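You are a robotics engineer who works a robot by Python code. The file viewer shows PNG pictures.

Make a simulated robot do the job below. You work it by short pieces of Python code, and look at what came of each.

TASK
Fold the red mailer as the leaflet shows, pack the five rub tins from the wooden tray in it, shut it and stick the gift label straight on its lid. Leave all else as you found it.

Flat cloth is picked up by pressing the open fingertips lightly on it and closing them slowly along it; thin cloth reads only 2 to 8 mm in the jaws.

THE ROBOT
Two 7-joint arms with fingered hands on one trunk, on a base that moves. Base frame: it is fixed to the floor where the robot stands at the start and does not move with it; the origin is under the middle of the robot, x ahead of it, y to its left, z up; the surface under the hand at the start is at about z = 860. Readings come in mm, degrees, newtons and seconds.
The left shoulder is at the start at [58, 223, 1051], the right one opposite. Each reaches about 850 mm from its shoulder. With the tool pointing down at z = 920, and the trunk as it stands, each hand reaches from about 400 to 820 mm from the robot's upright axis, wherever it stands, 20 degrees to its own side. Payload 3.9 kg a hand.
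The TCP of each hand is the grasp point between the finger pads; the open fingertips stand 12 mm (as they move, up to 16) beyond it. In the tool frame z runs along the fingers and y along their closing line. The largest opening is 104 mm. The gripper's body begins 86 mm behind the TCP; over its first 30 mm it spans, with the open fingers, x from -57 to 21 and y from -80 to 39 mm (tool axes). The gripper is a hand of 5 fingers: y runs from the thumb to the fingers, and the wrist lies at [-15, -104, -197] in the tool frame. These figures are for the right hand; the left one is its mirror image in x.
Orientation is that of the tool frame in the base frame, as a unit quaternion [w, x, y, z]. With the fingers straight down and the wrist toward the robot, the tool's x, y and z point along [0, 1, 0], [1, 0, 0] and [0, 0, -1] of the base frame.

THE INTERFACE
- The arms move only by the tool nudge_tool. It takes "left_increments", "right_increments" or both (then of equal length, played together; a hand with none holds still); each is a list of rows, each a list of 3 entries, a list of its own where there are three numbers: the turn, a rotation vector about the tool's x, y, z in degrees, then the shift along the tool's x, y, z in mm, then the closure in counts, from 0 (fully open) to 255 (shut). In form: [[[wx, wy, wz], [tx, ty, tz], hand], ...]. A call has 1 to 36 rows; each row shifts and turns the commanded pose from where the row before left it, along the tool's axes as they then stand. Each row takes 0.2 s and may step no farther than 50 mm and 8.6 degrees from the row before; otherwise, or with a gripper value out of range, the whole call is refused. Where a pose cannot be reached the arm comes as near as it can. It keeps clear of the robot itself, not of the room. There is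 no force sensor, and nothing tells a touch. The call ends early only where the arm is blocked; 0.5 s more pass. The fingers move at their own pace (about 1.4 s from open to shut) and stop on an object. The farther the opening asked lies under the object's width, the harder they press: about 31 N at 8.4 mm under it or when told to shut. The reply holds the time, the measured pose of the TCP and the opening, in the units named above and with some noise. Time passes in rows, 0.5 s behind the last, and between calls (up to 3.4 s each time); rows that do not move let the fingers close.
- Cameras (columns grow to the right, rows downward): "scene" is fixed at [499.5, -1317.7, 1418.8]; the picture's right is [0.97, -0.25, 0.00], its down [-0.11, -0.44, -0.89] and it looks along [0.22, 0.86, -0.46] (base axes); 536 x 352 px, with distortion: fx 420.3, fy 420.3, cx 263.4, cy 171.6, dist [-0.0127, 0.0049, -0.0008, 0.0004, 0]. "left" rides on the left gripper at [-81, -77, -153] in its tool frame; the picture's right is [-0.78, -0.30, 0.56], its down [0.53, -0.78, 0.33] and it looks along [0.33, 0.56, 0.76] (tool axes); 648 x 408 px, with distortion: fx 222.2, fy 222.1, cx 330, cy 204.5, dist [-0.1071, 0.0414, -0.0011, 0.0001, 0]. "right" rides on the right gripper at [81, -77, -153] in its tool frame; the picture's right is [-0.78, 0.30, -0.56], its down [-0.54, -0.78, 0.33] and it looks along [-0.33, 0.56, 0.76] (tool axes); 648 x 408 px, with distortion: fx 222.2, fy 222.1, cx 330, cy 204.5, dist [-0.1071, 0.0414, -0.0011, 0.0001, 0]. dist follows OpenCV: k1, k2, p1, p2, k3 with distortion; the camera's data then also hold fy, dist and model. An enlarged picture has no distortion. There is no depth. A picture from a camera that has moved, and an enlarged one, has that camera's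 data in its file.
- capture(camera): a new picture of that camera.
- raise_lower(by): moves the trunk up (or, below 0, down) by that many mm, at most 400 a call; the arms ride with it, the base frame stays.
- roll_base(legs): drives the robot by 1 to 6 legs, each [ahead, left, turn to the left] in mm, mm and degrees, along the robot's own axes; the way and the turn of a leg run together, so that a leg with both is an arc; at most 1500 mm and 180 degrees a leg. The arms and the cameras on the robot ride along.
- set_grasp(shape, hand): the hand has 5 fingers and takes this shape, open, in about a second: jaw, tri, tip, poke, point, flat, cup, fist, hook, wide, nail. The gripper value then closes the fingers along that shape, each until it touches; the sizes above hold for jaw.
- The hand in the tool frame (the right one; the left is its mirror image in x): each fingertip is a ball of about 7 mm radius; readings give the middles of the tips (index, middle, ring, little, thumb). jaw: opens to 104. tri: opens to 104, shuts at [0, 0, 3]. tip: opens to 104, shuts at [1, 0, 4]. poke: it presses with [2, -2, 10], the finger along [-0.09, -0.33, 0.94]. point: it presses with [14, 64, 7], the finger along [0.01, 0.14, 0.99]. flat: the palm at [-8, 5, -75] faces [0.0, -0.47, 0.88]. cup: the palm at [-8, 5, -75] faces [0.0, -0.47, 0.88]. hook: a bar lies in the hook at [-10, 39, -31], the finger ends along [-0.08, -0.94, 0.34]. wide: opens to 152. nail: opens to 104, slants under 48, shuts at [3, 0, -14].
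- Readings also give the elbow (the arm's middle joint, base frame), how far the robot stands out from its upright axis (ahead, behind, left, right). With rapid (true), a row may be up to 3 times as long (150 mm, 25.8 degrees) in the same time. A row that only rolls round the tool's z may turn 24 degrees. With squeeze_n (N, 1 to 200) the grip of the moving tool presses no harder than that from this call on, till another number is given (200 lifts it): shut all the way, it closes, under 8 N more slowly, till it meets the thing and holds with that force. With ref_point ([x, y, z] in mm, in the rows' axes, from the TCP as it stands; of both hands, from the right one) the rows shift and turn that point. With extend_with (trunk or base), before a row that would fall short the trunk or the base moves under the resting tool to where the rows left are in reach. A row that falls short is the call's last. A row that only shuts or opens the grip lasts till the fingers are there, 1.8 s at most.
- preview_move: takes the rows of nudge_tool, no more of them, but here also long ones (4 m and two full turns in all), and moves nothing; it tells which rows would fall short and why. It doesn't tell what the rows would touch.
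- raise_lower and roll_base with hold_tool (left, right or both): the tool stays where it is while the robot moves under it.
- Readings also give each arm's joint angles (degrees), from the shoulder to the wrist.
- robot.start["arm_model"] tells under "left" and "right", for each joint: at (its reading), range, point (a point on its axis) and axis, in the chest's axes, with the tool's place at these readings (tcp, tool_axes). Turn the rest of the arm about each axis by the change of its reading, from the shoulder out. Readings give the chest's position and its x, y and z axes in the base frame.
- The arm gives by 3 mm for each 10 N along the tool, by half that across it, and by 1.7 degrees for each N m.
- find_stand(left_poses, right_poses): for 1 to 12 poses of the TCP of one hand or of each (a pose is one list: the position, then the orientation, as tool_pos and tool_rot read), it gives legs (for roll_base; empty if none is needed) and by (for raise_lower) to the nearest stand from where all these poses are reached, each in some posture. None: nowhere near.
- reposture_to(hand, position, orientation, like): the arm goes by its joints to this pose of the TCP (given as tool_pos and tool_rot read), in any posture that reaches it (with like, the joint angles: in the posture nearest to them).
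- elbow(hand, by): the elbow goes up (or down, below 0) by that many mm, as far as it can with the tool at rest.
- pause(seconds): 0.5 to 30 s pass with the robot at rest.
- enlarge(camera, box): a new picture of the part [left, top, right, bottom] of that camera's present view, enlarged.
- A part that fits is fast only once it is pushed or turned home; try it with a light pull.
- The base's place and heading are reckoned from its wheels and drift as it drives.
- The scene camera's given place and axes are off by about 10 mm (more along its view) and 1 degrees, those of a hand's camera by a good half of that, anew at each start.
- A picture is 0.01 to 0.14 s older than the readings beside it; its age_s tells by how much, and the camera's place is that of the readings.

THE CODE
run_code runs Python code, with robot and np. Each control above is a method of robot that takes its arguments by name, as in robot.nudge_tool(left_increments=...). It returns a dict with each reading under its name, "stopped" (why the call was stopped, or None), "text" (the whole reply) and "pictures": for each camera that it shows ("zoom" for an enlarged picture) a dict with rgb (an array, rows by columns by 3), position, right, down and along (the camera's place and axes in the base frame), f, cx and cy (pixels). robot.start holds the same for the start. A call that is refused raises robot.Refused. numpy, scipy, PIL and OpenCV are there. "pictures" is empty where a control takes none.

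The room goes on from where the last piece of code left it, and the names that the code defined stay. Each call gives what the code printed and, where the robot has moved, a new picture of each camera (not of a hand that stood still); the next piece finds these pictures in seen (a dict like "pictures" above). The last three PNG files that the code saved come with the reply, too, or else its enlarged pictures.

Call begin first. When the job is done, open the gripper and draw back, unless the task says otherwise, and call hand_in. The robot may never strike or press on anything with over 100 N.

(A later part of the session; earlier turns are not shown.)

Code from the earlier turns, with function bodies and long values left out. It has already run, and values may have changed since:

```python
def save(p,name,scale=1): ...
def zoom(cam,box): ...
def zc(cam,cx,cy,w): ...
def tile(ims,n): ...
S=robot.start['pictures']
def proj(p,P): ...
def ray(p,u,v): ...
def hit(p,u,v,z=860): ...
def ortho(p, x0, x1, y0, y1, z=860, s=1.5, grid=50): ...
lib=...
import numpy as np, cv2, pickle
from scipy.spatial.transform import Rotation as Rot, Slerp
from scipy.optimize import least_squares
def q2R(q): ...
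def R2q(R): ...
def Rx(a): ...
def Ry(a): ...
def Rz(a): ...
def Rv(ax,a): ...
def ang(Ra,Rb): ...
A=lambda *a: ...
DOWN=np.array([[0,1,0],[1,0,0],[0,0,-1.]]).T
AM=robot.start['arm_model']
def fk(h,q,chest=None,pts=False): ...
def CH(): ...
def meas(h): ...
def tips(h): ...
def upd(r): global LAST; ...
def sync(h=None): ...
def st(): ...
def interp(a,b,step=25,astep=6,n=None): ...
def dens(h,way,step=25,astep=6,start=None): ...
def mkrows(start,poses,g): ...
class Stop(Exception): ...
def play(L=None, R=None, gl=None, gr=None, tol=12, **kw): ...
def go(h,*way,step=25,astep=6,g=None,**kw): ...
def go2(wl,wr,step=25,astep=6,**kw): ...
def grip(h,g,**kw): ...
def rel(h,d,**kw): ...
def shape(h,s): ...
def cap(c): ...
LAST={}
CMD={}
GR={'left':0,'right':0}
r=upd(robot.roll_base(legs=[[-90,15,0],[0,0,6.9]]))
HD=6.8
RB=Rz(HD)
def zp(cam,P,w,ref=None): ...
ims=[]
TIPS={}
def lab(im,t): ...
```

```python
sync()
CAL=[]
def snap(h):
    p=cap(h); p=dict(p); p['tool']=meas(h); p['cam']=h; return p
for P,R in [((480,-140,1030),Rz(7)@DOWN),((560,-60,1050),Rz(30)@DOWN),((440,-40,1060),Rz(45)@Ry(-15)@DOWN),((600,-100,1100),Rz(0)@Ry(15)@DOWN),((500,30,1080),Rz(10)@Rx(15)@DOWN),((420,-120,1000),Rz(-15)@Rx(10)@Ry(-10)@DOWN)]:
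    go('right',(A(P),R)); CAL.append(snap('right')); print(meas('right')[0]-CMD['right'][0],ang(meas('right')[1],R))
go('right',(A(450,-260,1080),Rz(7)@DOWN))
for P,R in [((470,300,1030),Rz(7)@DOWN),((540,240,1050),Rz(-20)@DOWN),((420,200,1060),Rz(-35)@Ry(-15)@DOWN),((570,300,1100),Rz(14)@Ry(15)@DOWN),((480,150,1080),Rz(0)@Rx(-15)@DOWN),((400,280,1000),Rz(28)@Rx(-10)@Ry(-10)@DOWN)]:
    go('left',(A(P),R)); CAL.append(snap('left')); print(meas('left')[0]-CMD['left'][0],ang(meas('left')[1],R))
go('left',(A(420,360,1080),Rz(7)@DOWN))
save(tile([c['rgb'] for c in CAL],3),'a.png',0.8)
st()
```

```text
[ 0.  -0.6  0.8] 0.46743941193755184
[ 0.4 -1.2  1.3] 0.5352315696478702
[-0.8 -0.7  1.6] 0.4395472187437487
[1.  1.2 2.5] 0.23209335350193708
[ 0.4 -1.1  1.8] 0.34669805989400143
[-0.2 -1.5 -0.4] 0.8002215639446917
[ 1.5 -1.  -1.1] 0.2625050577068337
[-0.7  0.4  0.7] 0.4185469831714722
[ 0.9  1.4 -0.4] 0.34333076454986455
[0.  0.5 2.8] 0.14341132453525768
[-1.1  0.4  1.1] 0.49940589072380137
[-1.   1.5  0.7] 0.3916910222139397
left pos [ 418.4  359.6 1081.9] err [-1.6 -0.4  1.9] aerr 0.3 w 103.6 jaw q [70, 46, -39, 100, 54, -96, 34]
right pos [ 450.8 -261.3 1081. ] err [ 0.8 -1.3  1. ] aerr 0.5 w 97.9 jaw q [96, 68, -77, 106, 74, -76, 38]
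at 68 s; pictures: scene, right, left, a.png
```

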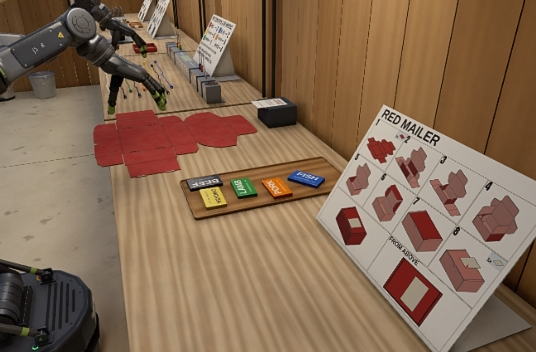

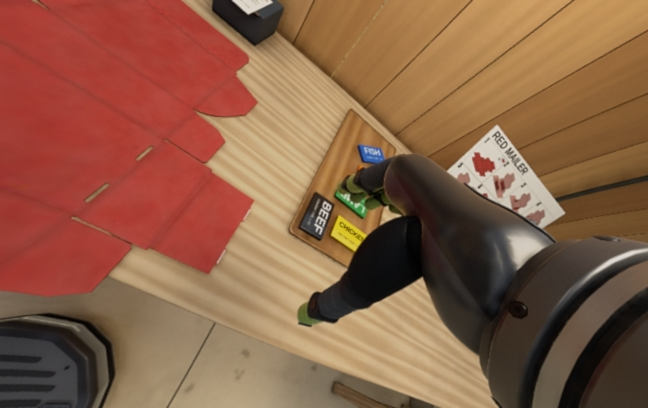

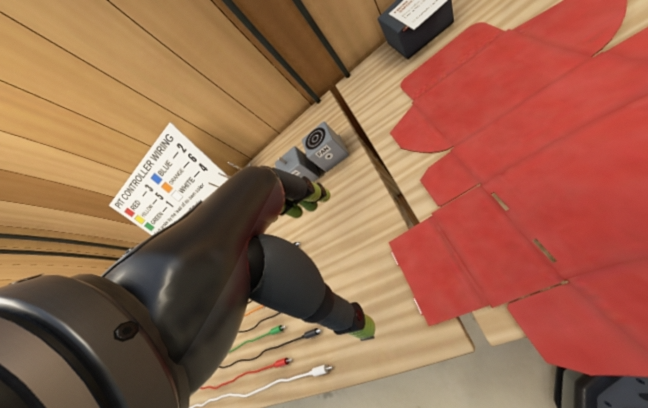

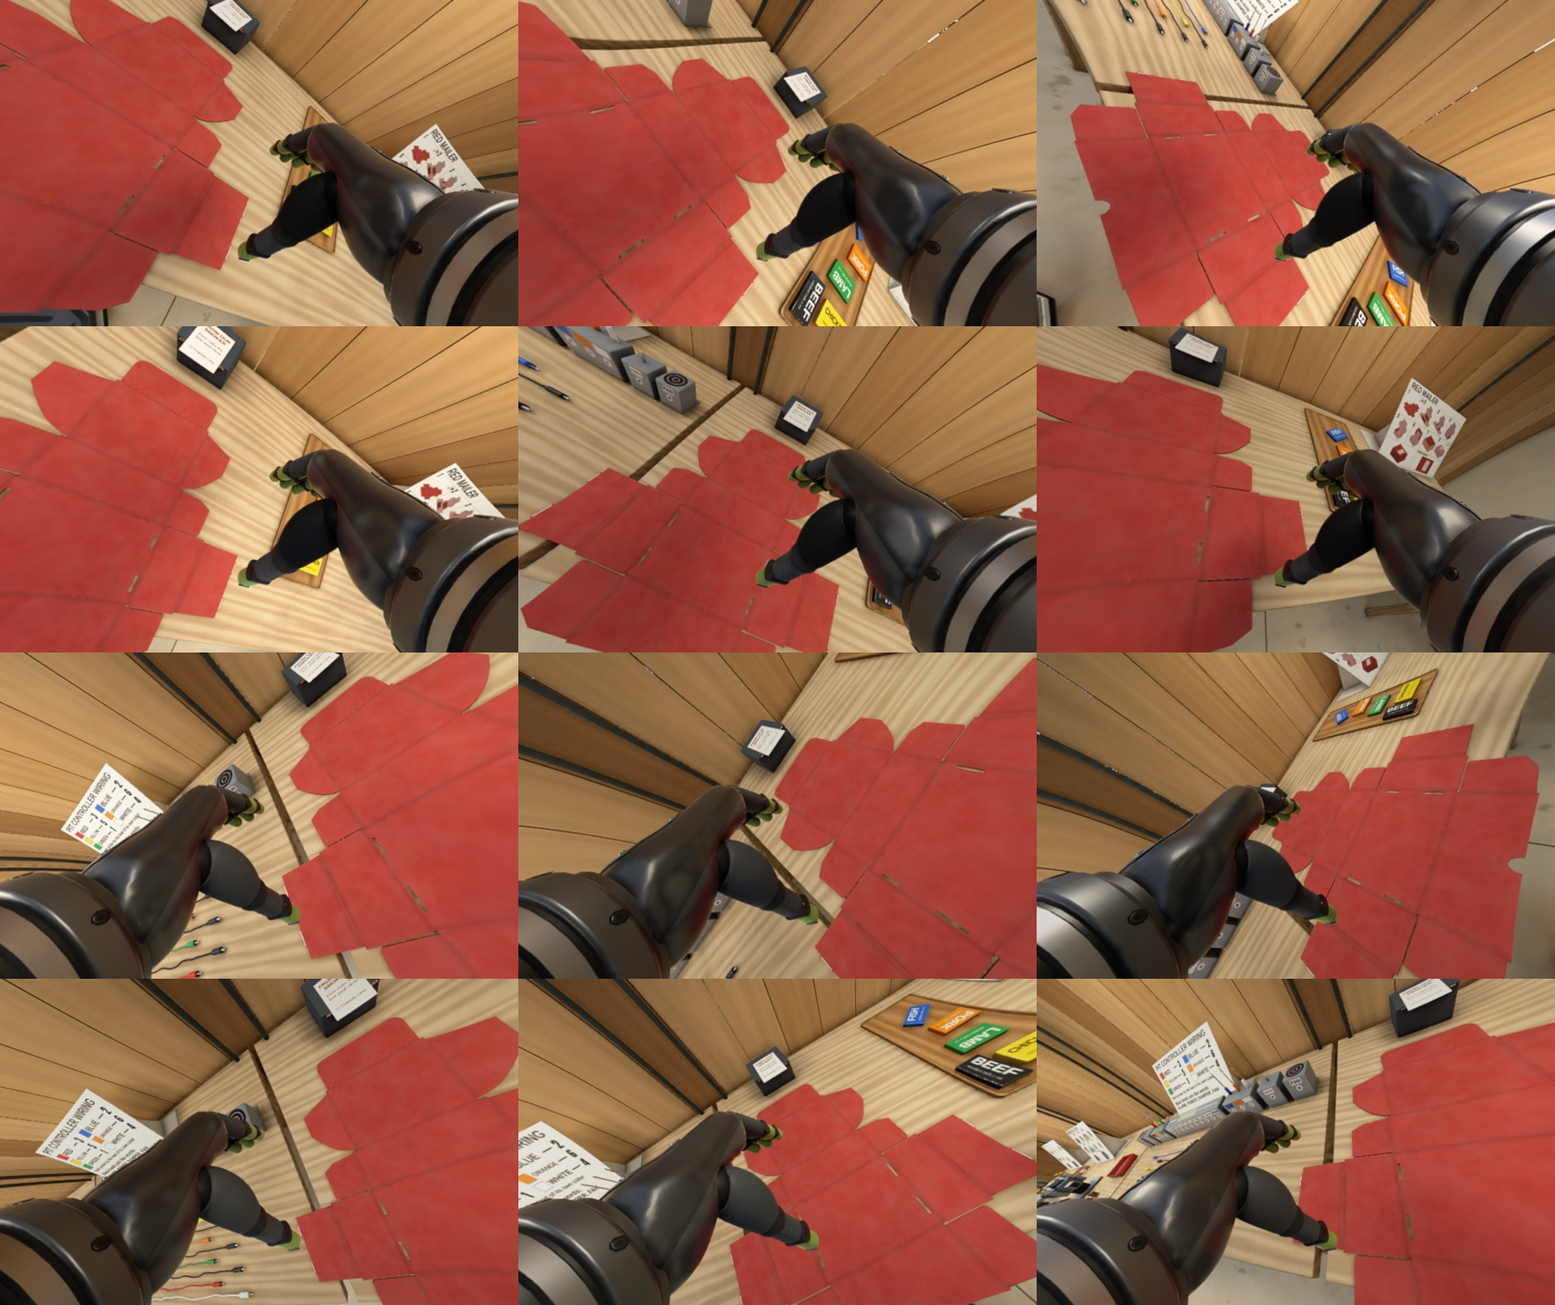

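```python
PTS=np.array([(553,-190),(413,-206),(551,-85),(612,-79),(749,-55),(702,293),(567,283),(506,275),(502,-15),(421,-25),(476,197),(396,186),(296,66),(329,-112),(389,-105),(838,38),(818,222),(484,376),(345,360),(283,250),(622,-5),(597,210),(768,25),(742,222)],float)
def red(im):
    f=im.astype(np.float32); r=(f[...,0]-f[...,1])/(f[...,0]+f[...,1]+10)
    return np.clip((r-0.15)/0.3,0,1)
def patch(p,c,half,z=863,s=2):
    return ortho(p,c[0]-half,c[0]+half,c[1]-half,c[1]+half,z=z,s=s,grid=0)
CORR={'left':np.zeros(6),'right':np.zeros(6),'scene':np.zeros(6)}
def corr(p,cam=None,c=None):
    cam=cam or p['cam']; c=CORR[cam] if c is None else c
    q=dict(p); M=np.stack([p['right'],p['down'],p['along']],1).astype(float)
    U,_,Vt=np.linalg.svd(M); M=U@Vt
    q['position']=np.array(p['position'])+M@c[:3]
    M2=M@Rot.from_rotvec(np.radians(c[3:6])).as_matrix()
    q['right'],q['down'],q['along']=M2.T; return q
scz=[dict(zoom('scene',b),cam='scene') for b in ([85,100,205,180],[160,100,280,180])]
ALL=CAL+scz
def match_all(z=863):
    obs=[]
    for j,c in enumerate(PTS):
        cand=[]
        for i,p0 in enumerate(ALL):
            p=corr(p0); H,W=p['rgb'].shape[:2]
            uv=proj(p,[[c[0]+a,c[1]+b,z] for a in(-22,22) for b in(-22,22)])
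            if (uv<2).any() or (uv[:,0]>W-3).any() or (uv[:,1]>H-3).any(): continue
            d=np.array([c[0],c[1],z])-p['position']
            if d@p['along']/np.linalg.norm(d)<0.45: continue
            pa=patch(p,c,20,z)
            if (pa.max(-1)<60).mean()>0.08 and j not in(12,13,19): continue
            area=cv2.contourArea(uv[[0,1,3,2]].astype(np.float32))
            cand.append((area*(0.1 if p0['cam']=='scene' else 1),i))
        if len(cand)<3: continue
        cand.sort(reverse=True); i0=cand[0][1]
        T=red(patch(corr(ALL[i0]),c,20,z))
        for _,i in cand:
            p=corr(ALL[i]); I=red(patch(p,c,45,z))
            m=cv2.matchTemplate(I,T,cv2.TM_CCOEFF_NORMED); _,mx,_,(a,b)=cv2.minMaxLoc(m)
            if mx<(0.7 if j in(8,9,10,11) else 0.93) or a in(0,m.shape[1]-1) or b in(0,m.shape[0]-1): continue
            da=0.5*(m[b,a-1]-m[b,a+1])/(m[b,a-1]-2*m[b,a]+m[b,a+1]); db=0.5*(m[b-1,a]-m[b+1,a])/(m[b-1,a]-2*m[b,a]+m[b+1,a])
            P=[c[0]-(b+db-50)/2,c[1]-(a+da-50)/2,z]
            obs.append((i,j,proj(p,P)))
    return obs
def ba(obs,z0):
    n=len(PTS); m=len(ALL)
    def f(x):
        C={'left':x[:6],'right':x[6:12],'scene':x[12:18]}; z=x[18]; P=x[19:19+2*n].reshape(n,2); E=x[19+2*n:].reshape(m,6)
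        cams=[corr(p,c=C[p['cam']]+(E[i] if p['cam']!='scene' else 0)) for i,p in enumerate(ALL)]
        res=[(proj(cams[i],[P[j,0],P[j,1],z])-uv)/(0.4 if ALL[i]['cam']!='scene' else 2) for i,j,uv in obs]
        pri=[x[:3]/4,x[3:6]/0.5,x[6:9]/4,x[9:12]/0.5,x[12:15]/10,x[15:18]/1,[(z-863)/10],(P-PTS).ravel()/50,(E/[.4,.4,.4,.1,.1,.1]).ravel()]
        return np.concatenate([np.ravel(res)]+[np.ravel(a) for a in pri])
    x0=np.concatenate([CORR['left'],CORR['right'],CORR['scene'],[z0],PTS.ravel(),np.zeros(6*m)])
    s=least_squares(f,x0,loss='soft_l1',max_nfev=30)
    r=s.fun[:2*len(obs)]; print('n',len(obs),'rms',np.sqrt((r**2).mean()),'med',np.median(abs(r)))
    cov=np.linalg.inv(s.jac.T@s.jac); print('sd',np.sqrt(np.diag(cov))[:19])
    return s.x
zt=863
for it in range(2):
    obs=match_all(zt); x=ba(obs,zt)
    CORR={'left':x[:6],'right':x[6:12],'scene':x[12:18]}; zt=x[18]
    print(CORR,zt)
print(x[19+2*len(PTS):].reshape(-1,6))
```

```text
n 193 rms 2.3538815149130268 med 0.2389740776987992
sd [1.07 0.96 1.27 0.1  0.11 0.13 1.07 0.91 1.28 0.11 0.11 0.12 4.85 3.71 5.51 0.14 0.18 0.16 1.16]
{'left': array([-3.1 , -3.82,  4.1 , -0.19, -0.46,  0.46]), 'right': array([-0.08,  3.71, -1.45, -0.17, -0.37,  0.36]), 'scene': array([-8.64, -8.02, 13.35, -0.22,  0.55,  0.2 ])} 861.0494348759574
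n 190 rms 4.441987671068579 med 0.258887152216154
sd [1.09 0.95 1.28 0.11 0.12 0.13 1.05 0.9  1.29 0.1  0.11 0.12 4.69 3.93 5.6  0.15 0.18 0.16 1.16]
{'left': array([-3.67, -3.6 ,  4.19, -0.19, -0.38,  0.42]), 'right': array([ 0.04,  3.97, -1.33, -0.14, -0.4 ,  0.35]), 'scene': array([-7.23, -8.68, 13.41, -0.22,  0.51,  0.1 ])} 860.9141396056141
[[-0.06  0.12 -0.25  0.05 -0.05  0.02]
 [ 0.2   0.1  -0.04 -0.02  0.05 -0.01]
 [ 0.1   0.03  0.01 -0.02  0.03  0.04]
 [-0.02 -0.06  0.46 -0.06  0.09 -0.04]
 [-0.03 -0.05 -0.26  0.05 -0.05 -0.01]
 [-0.17 -0.12  0.15 -0.   -0.07  0.01]
 [ 0.35  0.09  0.01 -0.06  0.16  0.02]
 [-0.2   0.02  0.13  0.02 -0.16  0.01]
 [ 0.03 -0.09 -0.06  0.05 -0.   -0.05]
 [ 0.23 -0.07  0.17 -0.02  0.04 -0.01]
 [-0.1   0.04 -0.33 -0.01  0.03  0.01]
 [-0.31 -0.03  0.06  0.02 -0.11  0.03]
 [ 0.    0.    0.    0.    0.    0.  ]
 [ 0.    0.    0.    0.    0.    0.  ]]
at 70 s; pictures: 098_zoom.png, 099_zoom.png
```

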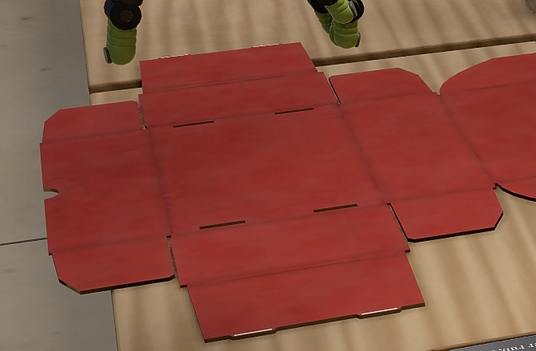

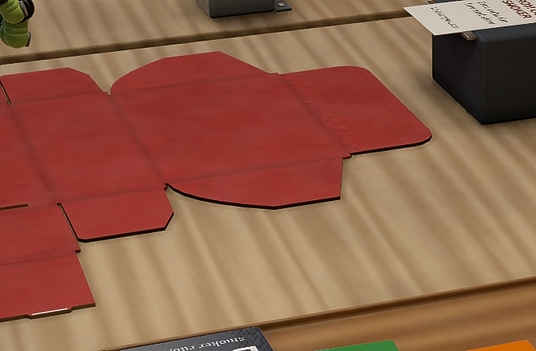

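```python
n=len(PTS); P=x[19:19+2*n].reshape(n,2)
good=[(i,j,uv) for i,j,uv in obs if np.linalg.norm(proj(corr(ALL[i]),[P[j,0],P[j,1],zt])-uv)<(1.5 if ALL[i]['cam']!='scene' else 5)]
x=ba(good,zt); CORR={'left':x[:6],'right':x[6:12],'scene':x[12:18]}; zt=x[18]; P=x[19:19+2*n].reshape(n,2)
print(CORR,zt)
def orthoF(p,O,yaw,u0,u1,v0,v1,z,s=2,grid=20):
    us=u1-np.arange(int((u1-u0)*s))/s; vs=v1-np.arange(int((v1-v0)*s))/s
    U,V=np.meshgrid(us,vs,indexing='ij')
    W=np.stack([U,V,np.zeros_like(U)],-1)@Rz(yaw).T+A(O[0],O[1],z)
    uv=proj(p,W).astype(np.float32)
    d=W-p['position']; ok=(d@p['along'])/np.linalg.norm(d,axis=-1)>0.42
    im=cv2.remap(p['rgb'],uv[...,0],uv[...,1],cv2.INTER_CUBIC); im[~ok]=0
    if grid: gridF(im,u0,u1,v0,v1,s,grid)
    return im
def gridF(im,u0,u1,v0,v1,s,grid):
    for u in range(int(np.ceil(u0/grid)*grid),int(u1),grid):
        r=int(round((u1-u)*s))
        for v in range(int(np.ceil(v0/grid)*grid),int(v1),grid):
            cv2.drawMarker(im,(int(round((v1-v)*s)),r),(0,255,255),cv2.MARKER_CROSS,4,1)
        cv2.putText(im,str(u),(2,r+4),0,0.4,(255,255,0),1)
    for v in range(int(np.ceil(v0/grid)*grid),int(v1),grid):
        cv2.putText(im,str(v),(int(round((v1-v)*s))-12,12),0,0.4,(255,255,0),1)
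O=(444,86); YAW=6.8
st_=[orthoF(corr(p),O,YAW,-180,480,-320,320,zt,2.4,0).astype(np.float32) for p in CAL]
st_=np.array(st_); st_[(st_.max(-1)<70)]=np.nan
import warnings; warnings.filterwarnings('ignore')
mos=np.nan_to_num(np.nanmedian(st_,0)).astype(np.uint8)
m2=mos.copy(); gridF(m2,-180,480,-320,320,2.4,20); save(m2,'a.png')
```

```text
n 183 rms 0.42020066351610025 med 0.23823580526205035
sd [1.1  0.97 1.27 0.11 0.12 0.12 1.06 0.92 1.28 0.11 0.11 0.12 4.65 3.93 5.6  0.15 0.18 0.16 1.15]
{'left': array([-3.04, -3.5 ,  4.66, -0.22, -0.43,  0.38]), 'right': array([ 0.05,  4.19, -0.68, -0.1 , -0.44,  0.32]), 'scene': array([-6.34, -8.45, 14.64, -0.22,  0.48,  0.08])} 860.4424225788415
at 70 s; pictures: a.png
```

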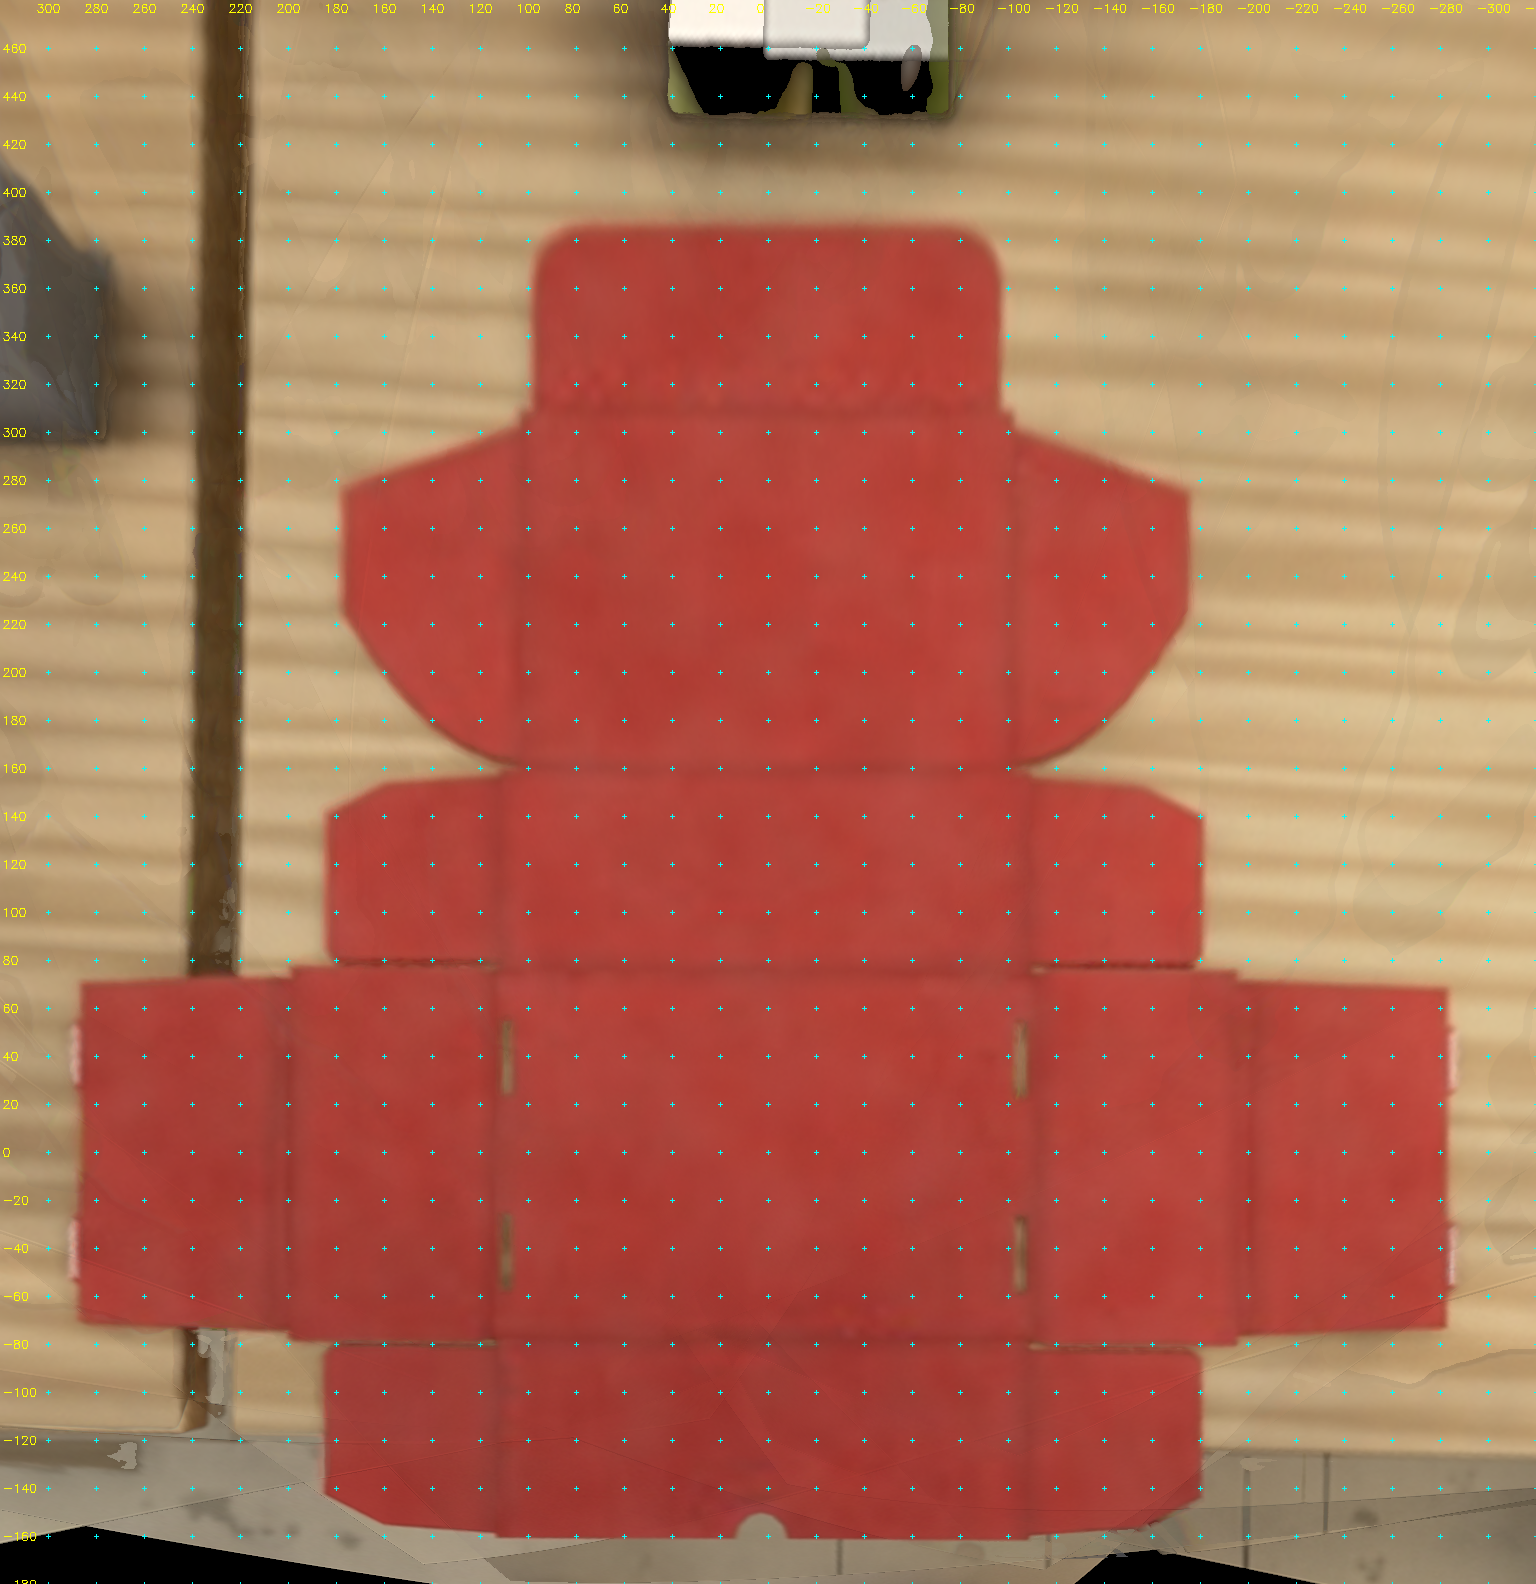

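```python
lib2=r'''
O=A(442.8,87.9,858.0); YAW=6.55
def W(*p): return O+Rz(YAW)@A(*p)
def iW(P): return (np.asarray(P,float)-O)@Rz(YAW)
def HR(yaw=0,pitch=0,roll=0): return Rz(YAW+yaw)@Ry(-pitch)@Rx(roll)@DOWN
def at(P,R,pt): return (np.asarray(P,float)-R@np.asarray(pt,float),R)
def mir(h,p): return A(p)*A(-1,1,1) if h=='left' else A(p)
def T4(R=np.eye(3),t=(0,0,0)):
    T=np.eye(4);T[:3,:3]=R;T[:3,3]=t;return T
def hinge(pt,ax,a):
    R=Rv(ax,a); pt=A(pt); return T4(R,pt-R@pt)
ANG0=dict(F=0,B=0,FL=0,FR=0,BL=0,BR=0,L=0,L2=0,L3=0,R=0,R2=0,R3=0,lid=0,DL=0,DR=0,T=0)
def panels(a,pose=(0,0,0)):
    a={**ANG0,**a}; zh=1.5
    T0=T4(Rz(YAW),O)@T4(Rz(pose[2]),(pose[0],pose[1],0)); out={}
    def add(n,T,pl): out[n]=(T,np.array([[u,v,zh] for u,v in pl]))
    add('floor',T0,[(-77,-113),(77,-113),(77,113),(-77,113)])
    for n,s in(('F',-1),('B',1)):
        T=T0@hinge((77*s,0,zh),(0,-s,0),a[n])
        add(n,T,[(77*s,-110.5),(160*s,-110.5),(160*s,110.5),(77*s,110.5)])
        for m,t in(('L',1),('R',-1)):
            add(n+m,T@hinge((0,110.5*t,zh),(t,0,0),a[n+m]),[(80*s,110.5*t),(80*s,178*t),(84*s,183*t),(142*s,183*t),(154*s,158*t),(157*s,110.5*t)])
    Tl=out['B'][0]@hinge((160,0,zh),(0,-1,0),a['lid']); add('lid',Tl,[(160,-102.5),(310,-102.5),(310,102.5),(160,102.5)])
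    add('T',Tl@hinge((310,0,zh),(0,-1,0),a['T']),[(310,-97),(367,-97),(381,-91),(387,-77),(387,77),(381,91),(367,97),(310,97)])
    for m,t in(('L',1),('R',-1)):
        add('D'+m,Tl@hinge((0,102.5*t,zh),(t,0,0),a['D'+m]),[(162,102.5*t),(168,123*t),(181,143*t),(200,160*t),(226,176*t),(278,176*t),(302,102.5*t)])
        T=T0@hinge((0,113*t,zh),(t,0,0),a[m]); add(m,T,[(-78,113*t),(78,113*t),(78,197*t),(-78,197*t)])
        T=T@hinge((0,197*t,zh),(t,0,0),a[m+'2']); add(m+'2',T,[(-74,197*t),(74,197*t),(74,205*t),(-74,205*t)])
        T=T@hinge((0,205*t,zh),(t,0,0),a[m+'3']); add(m+'3',T,[(-74,205*t),(74,205*t),(70.5,285*t),(54,285*t),(52,289*t),(29,289*t),(27,285*t),(-27,285*t),(-29,289*t),(-52,289*t),(-54,285*t),(-70.5,285*t)])
    return out
def ppt(n,uv,a=None,pose=None,z=1.5):
    T=panels(ANG if a is None else a,POSE if pose is None else pose)[n][0]; return T[:3,:3]@A(uv[0],uv[1],z)+T[:3,3]
def draw(p,a=None,pose=None,scale=1.5,only=None,col=(0,255,255)):
    im=cv2.resize(p['rgb'],None,fx=scale,fy=scale,interpolation=cv2.INTER_CUBIC)
    for n,(T,pl) in panels(ANG if a is None else a,POSE if pose is None else pose).items():
        if only and n not in only: continue
        Q=pl@T[:3,:3].T+T[:3,3]
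        for i in range(len(Q)):
            L=np.linspace(Q[i],Q[(i+1)%len(Q)],max(2,int(np.linalg.norm(Q[i]-Q[(i+1)%len(Q)])/4)))
            d=L-p['position']; ok=(d@p['along'])/np.linalg.norm(d,axis=1)>0.4
            for u,v in ((proj(p,L[ok])+0.5)*scale-0.5):
                if 0<=u<im.shape[1] and 0<=v<im.shape[0]: cv2.circle(im,(int(round(u)),int(round(v))),1 if scale>1.6 else 0,col,-1)
    return im
def C(cam): return corr(cap(cam),cam)
SC=corr(S['scene'],'scene')
def Z(P=None,w=130):
    u,v=proj(SC,W(0,0,50) if P is None else P); return corr(zc('scene',u,v,w),'scene')
def ZH(h,P,w=200):
    p=C(h); u,v=proj(p,P); return corr(zc(h,u,v,w),h)
def prev(h,way):
    P=dens(h,way,120,20)
    r=robot.preview_move(**{h+'_increments':mkrows(CMD[h],P,GR[h])}); print(r['text'][:500])
def tw(h): print(h,'tips W',np.round(iW(tips(h)),1).tolist(),'err',meas(h)[0]-CMD[h][0],'aerr %.1f'%ang(meas(h)[1],CMD[h][1]))
'''
open('lib2.py','w').write(lib2); exec(lib2)
ANG=dict(ANG0); POSE=(0,0,0)
RL=HR(-75)
prev('left',[(W(30,35,120),RL),(W(30,35,14),RL)])
go('left',(W(30,35,150),RL),(W(30,35,30),RL)); tw('left')
for z in (19,17,15,13,11):
    go('left',(W(30,35,z),RL)); print(z,LAST['left_fingertips']); tw('left')
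st()
save(draw(Z(W(0,0,40),130)),'a.png'); save(draw(C('left')),'b.png')
```

```text
every row is in reach
left fingertips at the last pose, as now bent (base frame): [[484.0, 71.0, 870.0], [500.0, 76.0, 869.0], [517.0, 81.0, 873.0], [529.0, 90.0, 892.0], [447.0, 182.0, 871.0]]
left tips W [[39.4, -23.7, 27.8], [56.2, -19.3, 26.8], [72.8, -16.5, 30.8], [86.4, -9.2, 50.6], [15.0, 91.6, 28.2]] err [ 0.19 -0.29  0.7 ] aerr 0.2
19 [[-6.1, 58.8, 2.9], [11.3, 58.9, 4.0], [28.1, 60.4, 0.1], [43.1, 56.9, -19.7], [0.0, -58.9, 2.5]]
left tips W [[38.9, -22.5, 16.7], [55.8, -18.2, 15.7], [72.4, -15.3, 19.7], [85.9, -8.1, 39.5], [14.5, 92.8, 17.1]] err [-0.41  0.81  0.6 ] aerr 0.2
17 [[-6.1, 58.8, 2.9], [11.3, 58.9, 4.0], [28.1, 60.4, 0.1], [43.1, 56.9, -19.7], [0.0, -58.9, 2.5]]
left tips W [[38.7, -23.7, 15.6], [55.5, -19.3, 14.6], [72.1, -16.5, 18.6], [85.6, -9.2, 38.4], [14.3, 91.6, 16.0]] err [-0.51 -0.39  1.5 ] aerr 0.2
15 [[-6.1, 58.8, 2.9], [11.3, 58.9, 4.0], [28.1, 60.4, 0.1], [43.1, 56.9, -19.7], [0.0, -58.9, 2.5]]
left tips W [[39.8, -23.1, 13.0], [56.6, -18.8, 12.0], [73.2, -15.9, 16.0], [86.7, -8.7, 35.9], [15.4, 92.2, 13.3]] err [0.49 0.31 0.9 ] aerr 0.4
13 [[-6.1, 58.8, 2.9], [11.5, 58.1, 4.0], [28.1, 60.4, 0.1], [43.1, 56.9, -19.7], [0.0, -58.9, 2.5]]
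left tips W [[39.9, -23.7, 13.1], [56.7, -18.6, 12.1], [73.3, -16.5, 16.1], [86.8, -9.2, 36.0], [15.8, 91.7, 12.7]] err [ 0.79 -0.19  2.6 ] aerr 0.6
11 [[-6.1, 58.8, 2.9], [11.5, 58.1, 4.0], [28.1, 60.4, 0.1], [43.1, 56.9, -19.7], [0.0, -58.9, 2.5]]
left tips W [[40.7, -22.4, 12.7], [57.6, -17.2, 11.8], [74.2, -15.1, 15.8], [87.6, -7.7, 35.7], [16.4, 92.9, 12.0]] err [1.39 1.21 4.1 ] aerr 0.7
left pos [470.  127.3 873.1] err [1.39 1.21 4.1 ] aerr 0.7 w 103.2 jaw q [61, 18, -50, 66, 75, -72, -43]
right pos [ 449.2 -261.9 1081.4] err [-0.8 -1.9  1.4] aerr 0.6 w 97.9 jaw q [96, 68, -77, 106, 74, -76, 38]
at 80 s; pictures: scene, left, a.png, b.png
```

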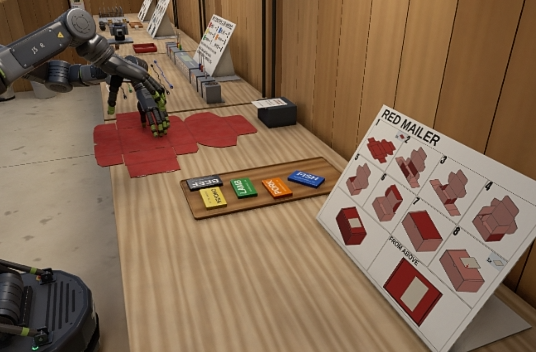

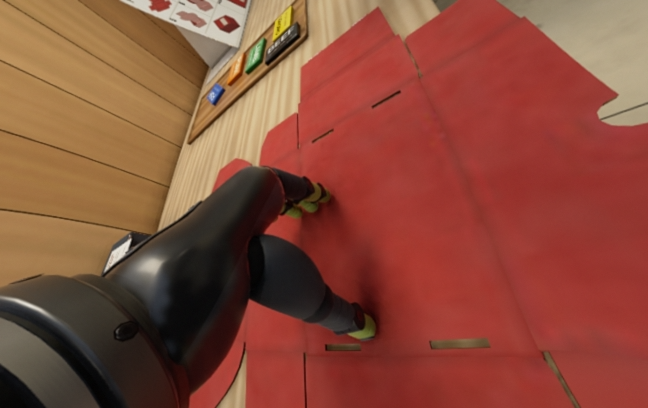

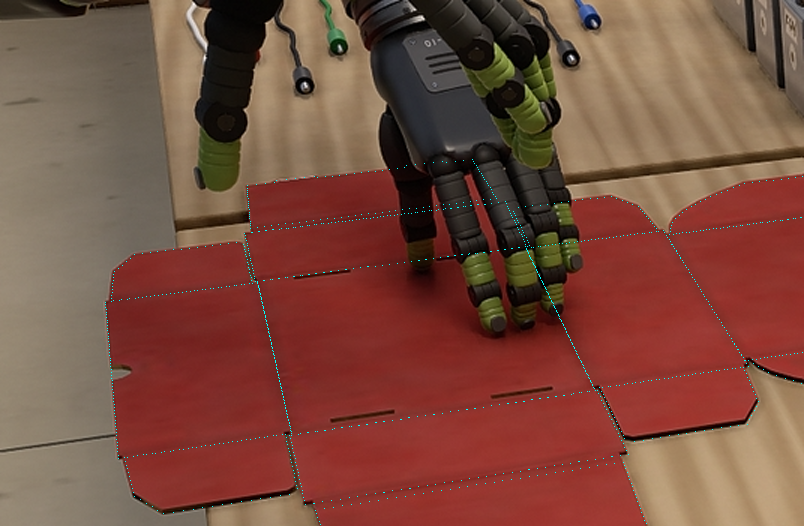

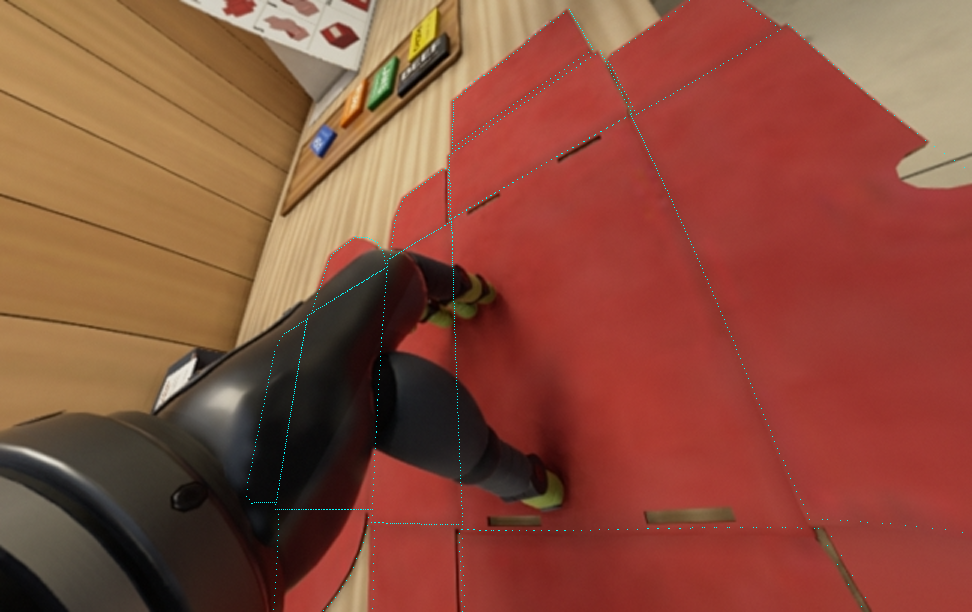

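```python
shape('right','flat')
MID=A(-11.7,103,-16.1)
RF=HR(30,26)
way=[at(W(-150,-120,150),RF,MID),at(W(-185,-50,60),RF,MID),at(W(-185,-30,-20),RF,MID),at(W(-139,-30,-20),RF,MID)]
prev('right',way)
```

```text
right hand would fall short: row 2, 3, 4, 5, 6 (row 2: joint 4 at its end (1 is at the shoulder); short by 19.0 mm and 2.0 degrees; another posture of the arm reaches the last pose; with extend_with the robot looks for a place from which the rows are in reach)
right fingertips at the last pose, as now bent (base frame): [[287.0, 54.0, 838.0], [308.0, 42.0, 836.0], [313.0, 19.0, 836.0], [307.0, -11.0, 839.0], [229.0, 54.0, 842.0]]
at 83 s; pictures: scene, right
```

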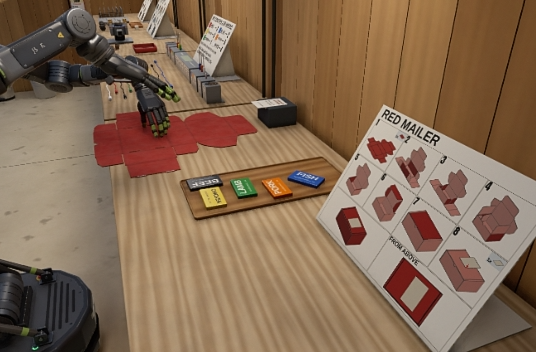

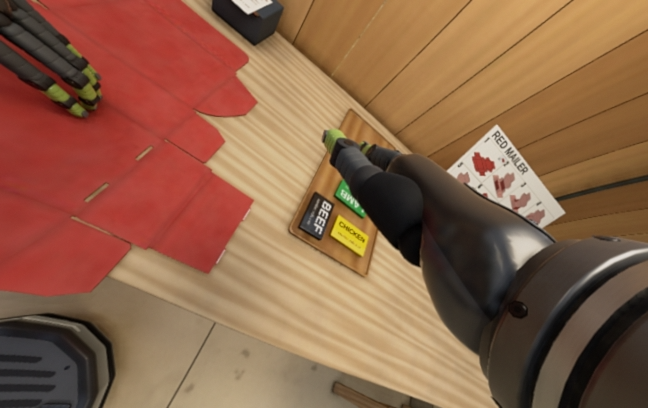

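```python
def prev(h,way,quiet=False):
    P=dens(h,way,120,20)
    r=robot.preview_move(**{h+'_increments':mkrows(CMD[h],P,GR[h])})
    ok=r['text'].startswith('every row')
    if not ok or not quiet: print(r['text'].split('\n')[0][:500])
    return ok
way=[at(W(-120,-150,70),HR(30,-15),MID),at(W(-185,-50,10),HR(35,5),MID),at(W(-185,-30,-22),RF,MID)]
if prev('right',way+[at(W(-139,-30,-20),RF,MID)]):
    go('right',*way); tw('right'); st()
    save(draw(Z(W(-100,0,20),160)),'a.png')
```

```text
right hand would fall short: row 4, 5, 6, 7 (row 4: joint 4 at its end (1 is at the shoulder); short by 23.0 mm and 3.0 degrees; another posture of the arm reaches the last pose; with extend_with the robot looks for a place from which the rows are in reach)
at 83 s; pictures: scene
```

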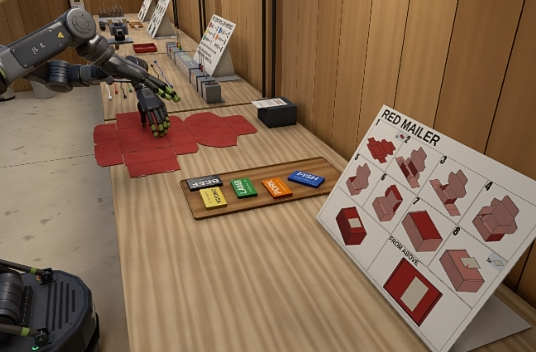

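```python
lib3=r'''
def ik(h,pose,q0=None,chest=None):
    q0=np.array(LAST[h+'_joint angles'] if q0 is None else q0,float); rg=np.array(AM[h]['range']); q0=np.clip(q0,rg[:,0]+.01,rg[:,1]-.01)
    def f(q):
        p,R=fk(h,q,chest); return np.concatenate([p-pose[0],np.degrees(Rot.from_matrix(R@pose[1].T).as_rotvec())*5,(q-q0)*0.03])
    s=least_squares(f,q0,bounds=(rg[:,0],rg[:,1]),max_nfev=40); return s.x,np.linalg.norm(s.fun[:6])
def wd(h,pose):
    P=fk(h,LAST[h+'_joint angles'],pts=True)[2]
    w=pose[0]+pose[1]@mir(h,(-15,-104,-197)); return np.linalg.norm(w-P[1])
def sim(h,way,verbose=True):
    q=None;cur=CMD[h]
    for w in way:
        e=0
        for p in interp(cur,w,50,12): q,e1=ik(h,p,q); e=max(e,e1)
        cur=w
        if verbose: print(np.round(q).astype(int),'e %.1f'%e,'wd %.0f'%wd(h,w),'elbow',np.round(iW(fk(h,q,pts=True)[2][3])))
'''
open('lib3.py','w').write(lib3); exec(lib3)
q=np.array(LAST['right_joint angles'],float)
for e in (144,120,90,40,10):
    q[3]=e; P=fk('right',q,pts=True)[2]; print(e,np.linalg.norm(P[5]-P[1]))
sim('right',way)
print()
RF=HR(55,26)
way=[at(W(-120,-150,70),HR(40,-15),MID),at(W(-185,-70,10),HR(55,5),MID),at(W(-185,-60,-22),RF,MID),at(W(-150,-60,-22),RF,MID),at(W(-87,-60,60),HR(55,15),MID)]
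sim('right',way); prev('right',way)
```

```text
144 234.01812554356803
120 350.3956823049072
90 474.1787880066031
40 605.8370801117879
10 631.1821587144312
[ 85  63 -87 137  69 -75  47] e 0.0 wd 268 elbow [-350. -516.  298.]
[ 43  52 -83 144  12 -70  58] e 14.7 wd 219 elbow [-374. -480.  155.]
[ 21  48 -88 131 -40 -58  79] e 0.0 wd 297 elbow [-439. -464.   98.]

[ 84  66 -86 134  75 -71  30] e 0.0 wd 284 elbow [-366. -525.  300.]
[ 60  69 -94 140  36 -40  32] e 0.0 wd 256 elbow [-402. -533.  246.]
[ 15  64 -65 125  -4 -10  44] e 0.0 wd 329 elbow [-475. -522.  166.]
[ 26  63 -72 120   2  -9  44] e 0.0 wd 350 elbow [-445. -518.  169.]
[ 71  64 -95 126  51 -26  22] e 0.0 wd 324 elbow [-368. -521.  259.]
every row is in reach
at 83 s; pictures: scene
```

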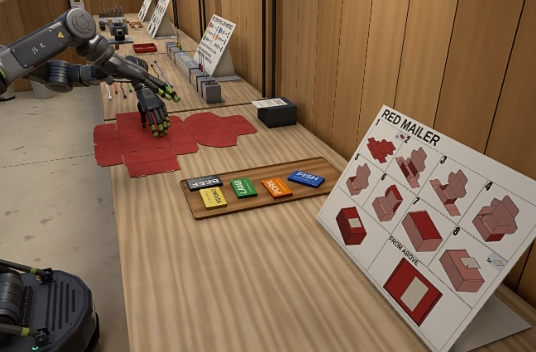

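```python
RING=A(-34.8,87.9,-15.1)
RF=HR(48,24)
way=[at(W(-120,-150,70),HR(45,-15),RING),at(W(-180,-80,5),HR(55,0),RING),at(W(-180,-60,-30),RF,RING)]
sim('right',way)
if prev('right',way+[at(W(-140,-50,-30),RF,RING)]):
    go('right',*way); tw('right'); st()
    save(draw(Z(W(-100,0,20),160)),'a.png')
```

```text
[ 84  62 -86 133  75 -71  28] e 0.0 wd 287 elbow [-347. -514.  297.]
[ 63  63 -94 141  39 -50  34] e 0.0 wd 250 elbow [-373. -518.  238.]
[ 22  60 -77 130 -22 -28  64] e 0.0 wd 304 elbow [-452. -507.  148.]
every row is in reach
right tips W [[-210.6, -27.6, -22.2], [-187.0, -32.6, -19.3], [-177.6, -55.4, -17.9], [-176.9, -89.1, -15.8], [-261.7, -41.5, -14.0]] err [ 1.54 -0.33 -0.45] aerr 0.4
left pos [470.6 125.2 873.5] err [ 1.99 -0.89  4.5 ] aerr 0.8 w 103.7 jaw q [61, 18, -50, 66, 75, -72, -43]
right pos [201.  -32.8 778. ] err [ 1.54 -0.33 -0.45] aerr 0.4 w 0.1 flat q [24, 60, -79, 130, -24, -28, 66]
at 89 s; pictures: scene, right, a.png
```

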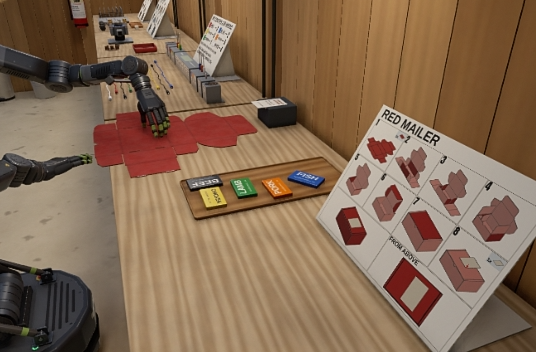

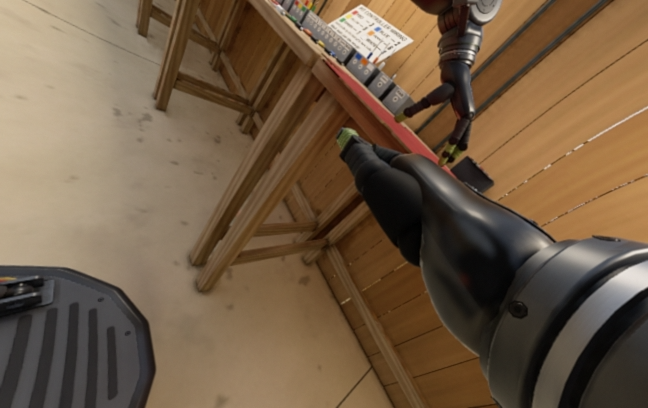

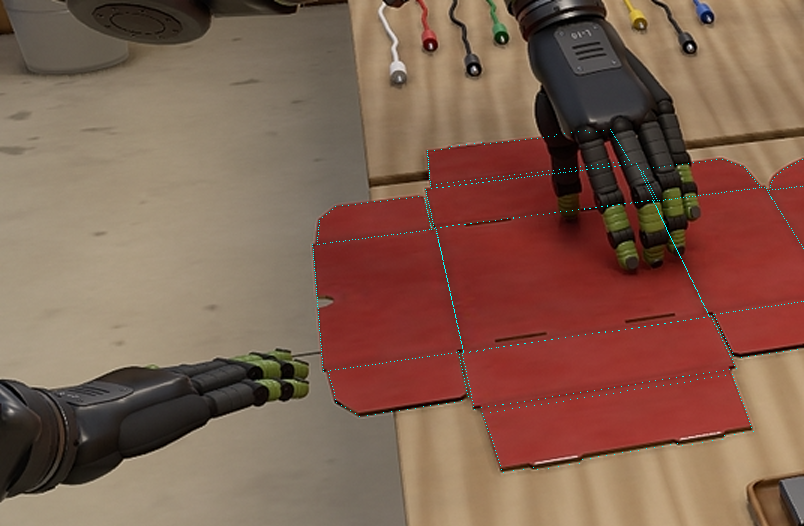

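```python
print(LAST['right_fingertips'])
RING=A(LAST['right_fingertips'][2])
def arcF(th,r=62,off=11,v=-45):
    t=np.radians(th); return W(-77-r*np.cos(t)-off*np.sin(t),v,1.5+r*np.sin(t)-off*np.cos(t))
go('right',at(W(-140,-45,-20),RF,RING),step=15); tw('right')
go('right',*[at(arcF(t),HR(48,24-t*0.12),RING) for t in range(0,51,5)],step=10); tw('right'); tw('left')
save(draw(Z(W(0,0,20),170),dict(F=50)),'a.png')
```

```text
[[11.1, 94.1, -20.9], [-9.7, 106.3, -18.7], [-32.0, 97.1, -24.4], [-55.0, 75.6, -36.6], [39.9, 56.9, -46.6]]
right tips W [[-172.3, -17.4, -23.8], [-148.8, -22.3, -20.9], [-139.3, -45.1, -19.6], [-138.6, -79.1, -16.8], [-223.4, -31.5, -15.4]] err [ 0.81 -0.11  0.38] aerr 0.4
right tips W [[-157.8, -19.0, 38.9], [-133.9, -23.7, 39.4], [-122.4, -45.5, 44.0], [-124.0, -79.5, 45.7], [-207.9, -31.7, 50.7]] err [ 0.88 -0.78 -0.31] aerr 0.4
left tips W [[41.1, -25.3, 17.2], [57.2, -20.0, 16.2], [74.6, -18.1, 20.4], [88.0, -10.9, 40.3], [16.1, 91.4, 19.2]] err [ 2.09 -1.69  9.3 ] aerr 0.6
at 93 s; pictures: scene, right, left, a.png
```

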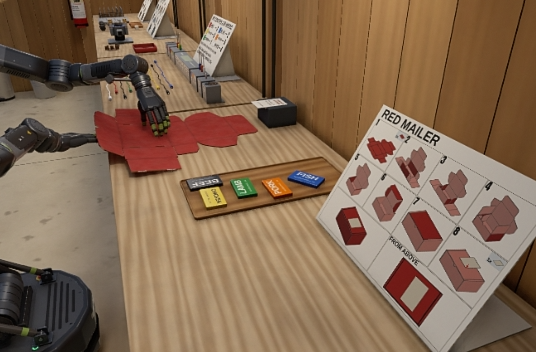

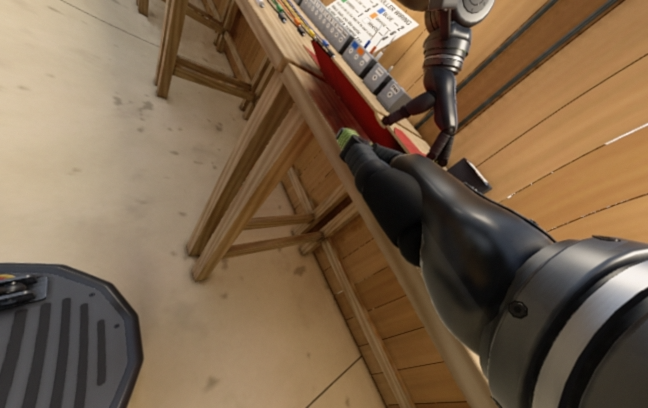

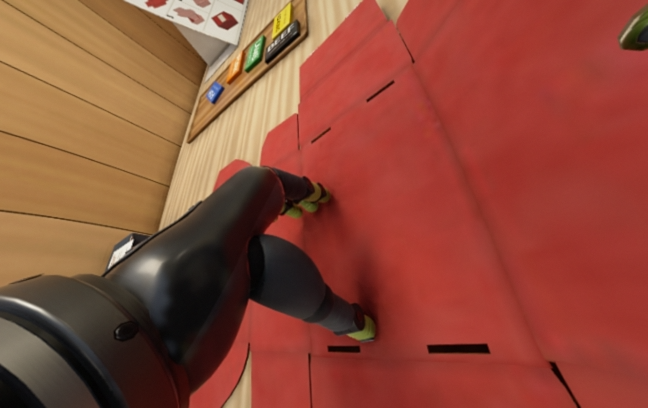

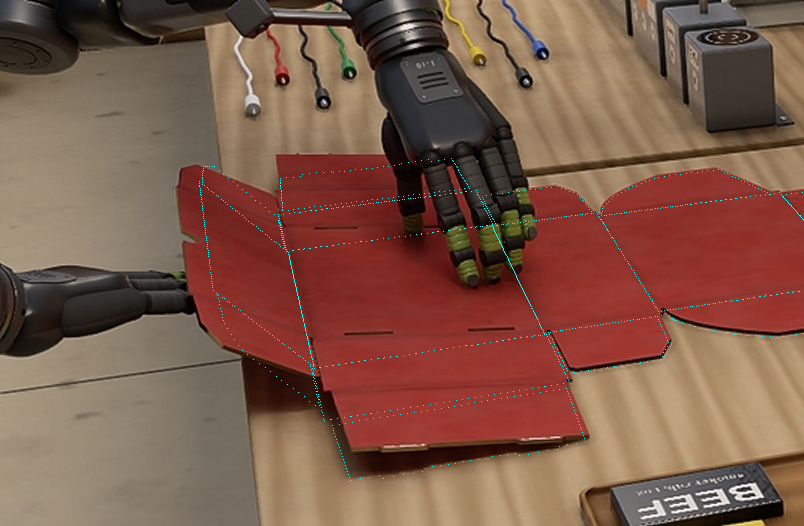

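```python
go('right',*[at(arcF(t),HR(48,24-t*0.12),RING) for t in range(50,-1,-10)],at(W(-145,-45,-20),RF,RING),step=12); tw('right'); tw('left')
save(draw(Z(W(0,0,20),170),dict(F=0)),'a.png'); save(draw(C('left')),'b.png')
```

```text
right tips W [[-177.0, -18.3, -24.9], [-152.6, -22.6, -21.2], [-142.4, -46.0, -19.3], [-143.0, -79.3, -19.0], [-227.3, -31.5, -16.2]] err [ 2.18  0.06 -0.42] aerr 0.5
left tips W [[39.1, -24.4, 14.0], [56.3, -20.0, 13.0], [73.5, -16.6, 17.1], [86.9, -9.1, 37.0], [15.9, 92.0, 13.4]] err [ 0.79 -0.49  5.2 ] aerr 0.9
at 96 s; pictures: scene, right, left, a.png, b.png
```

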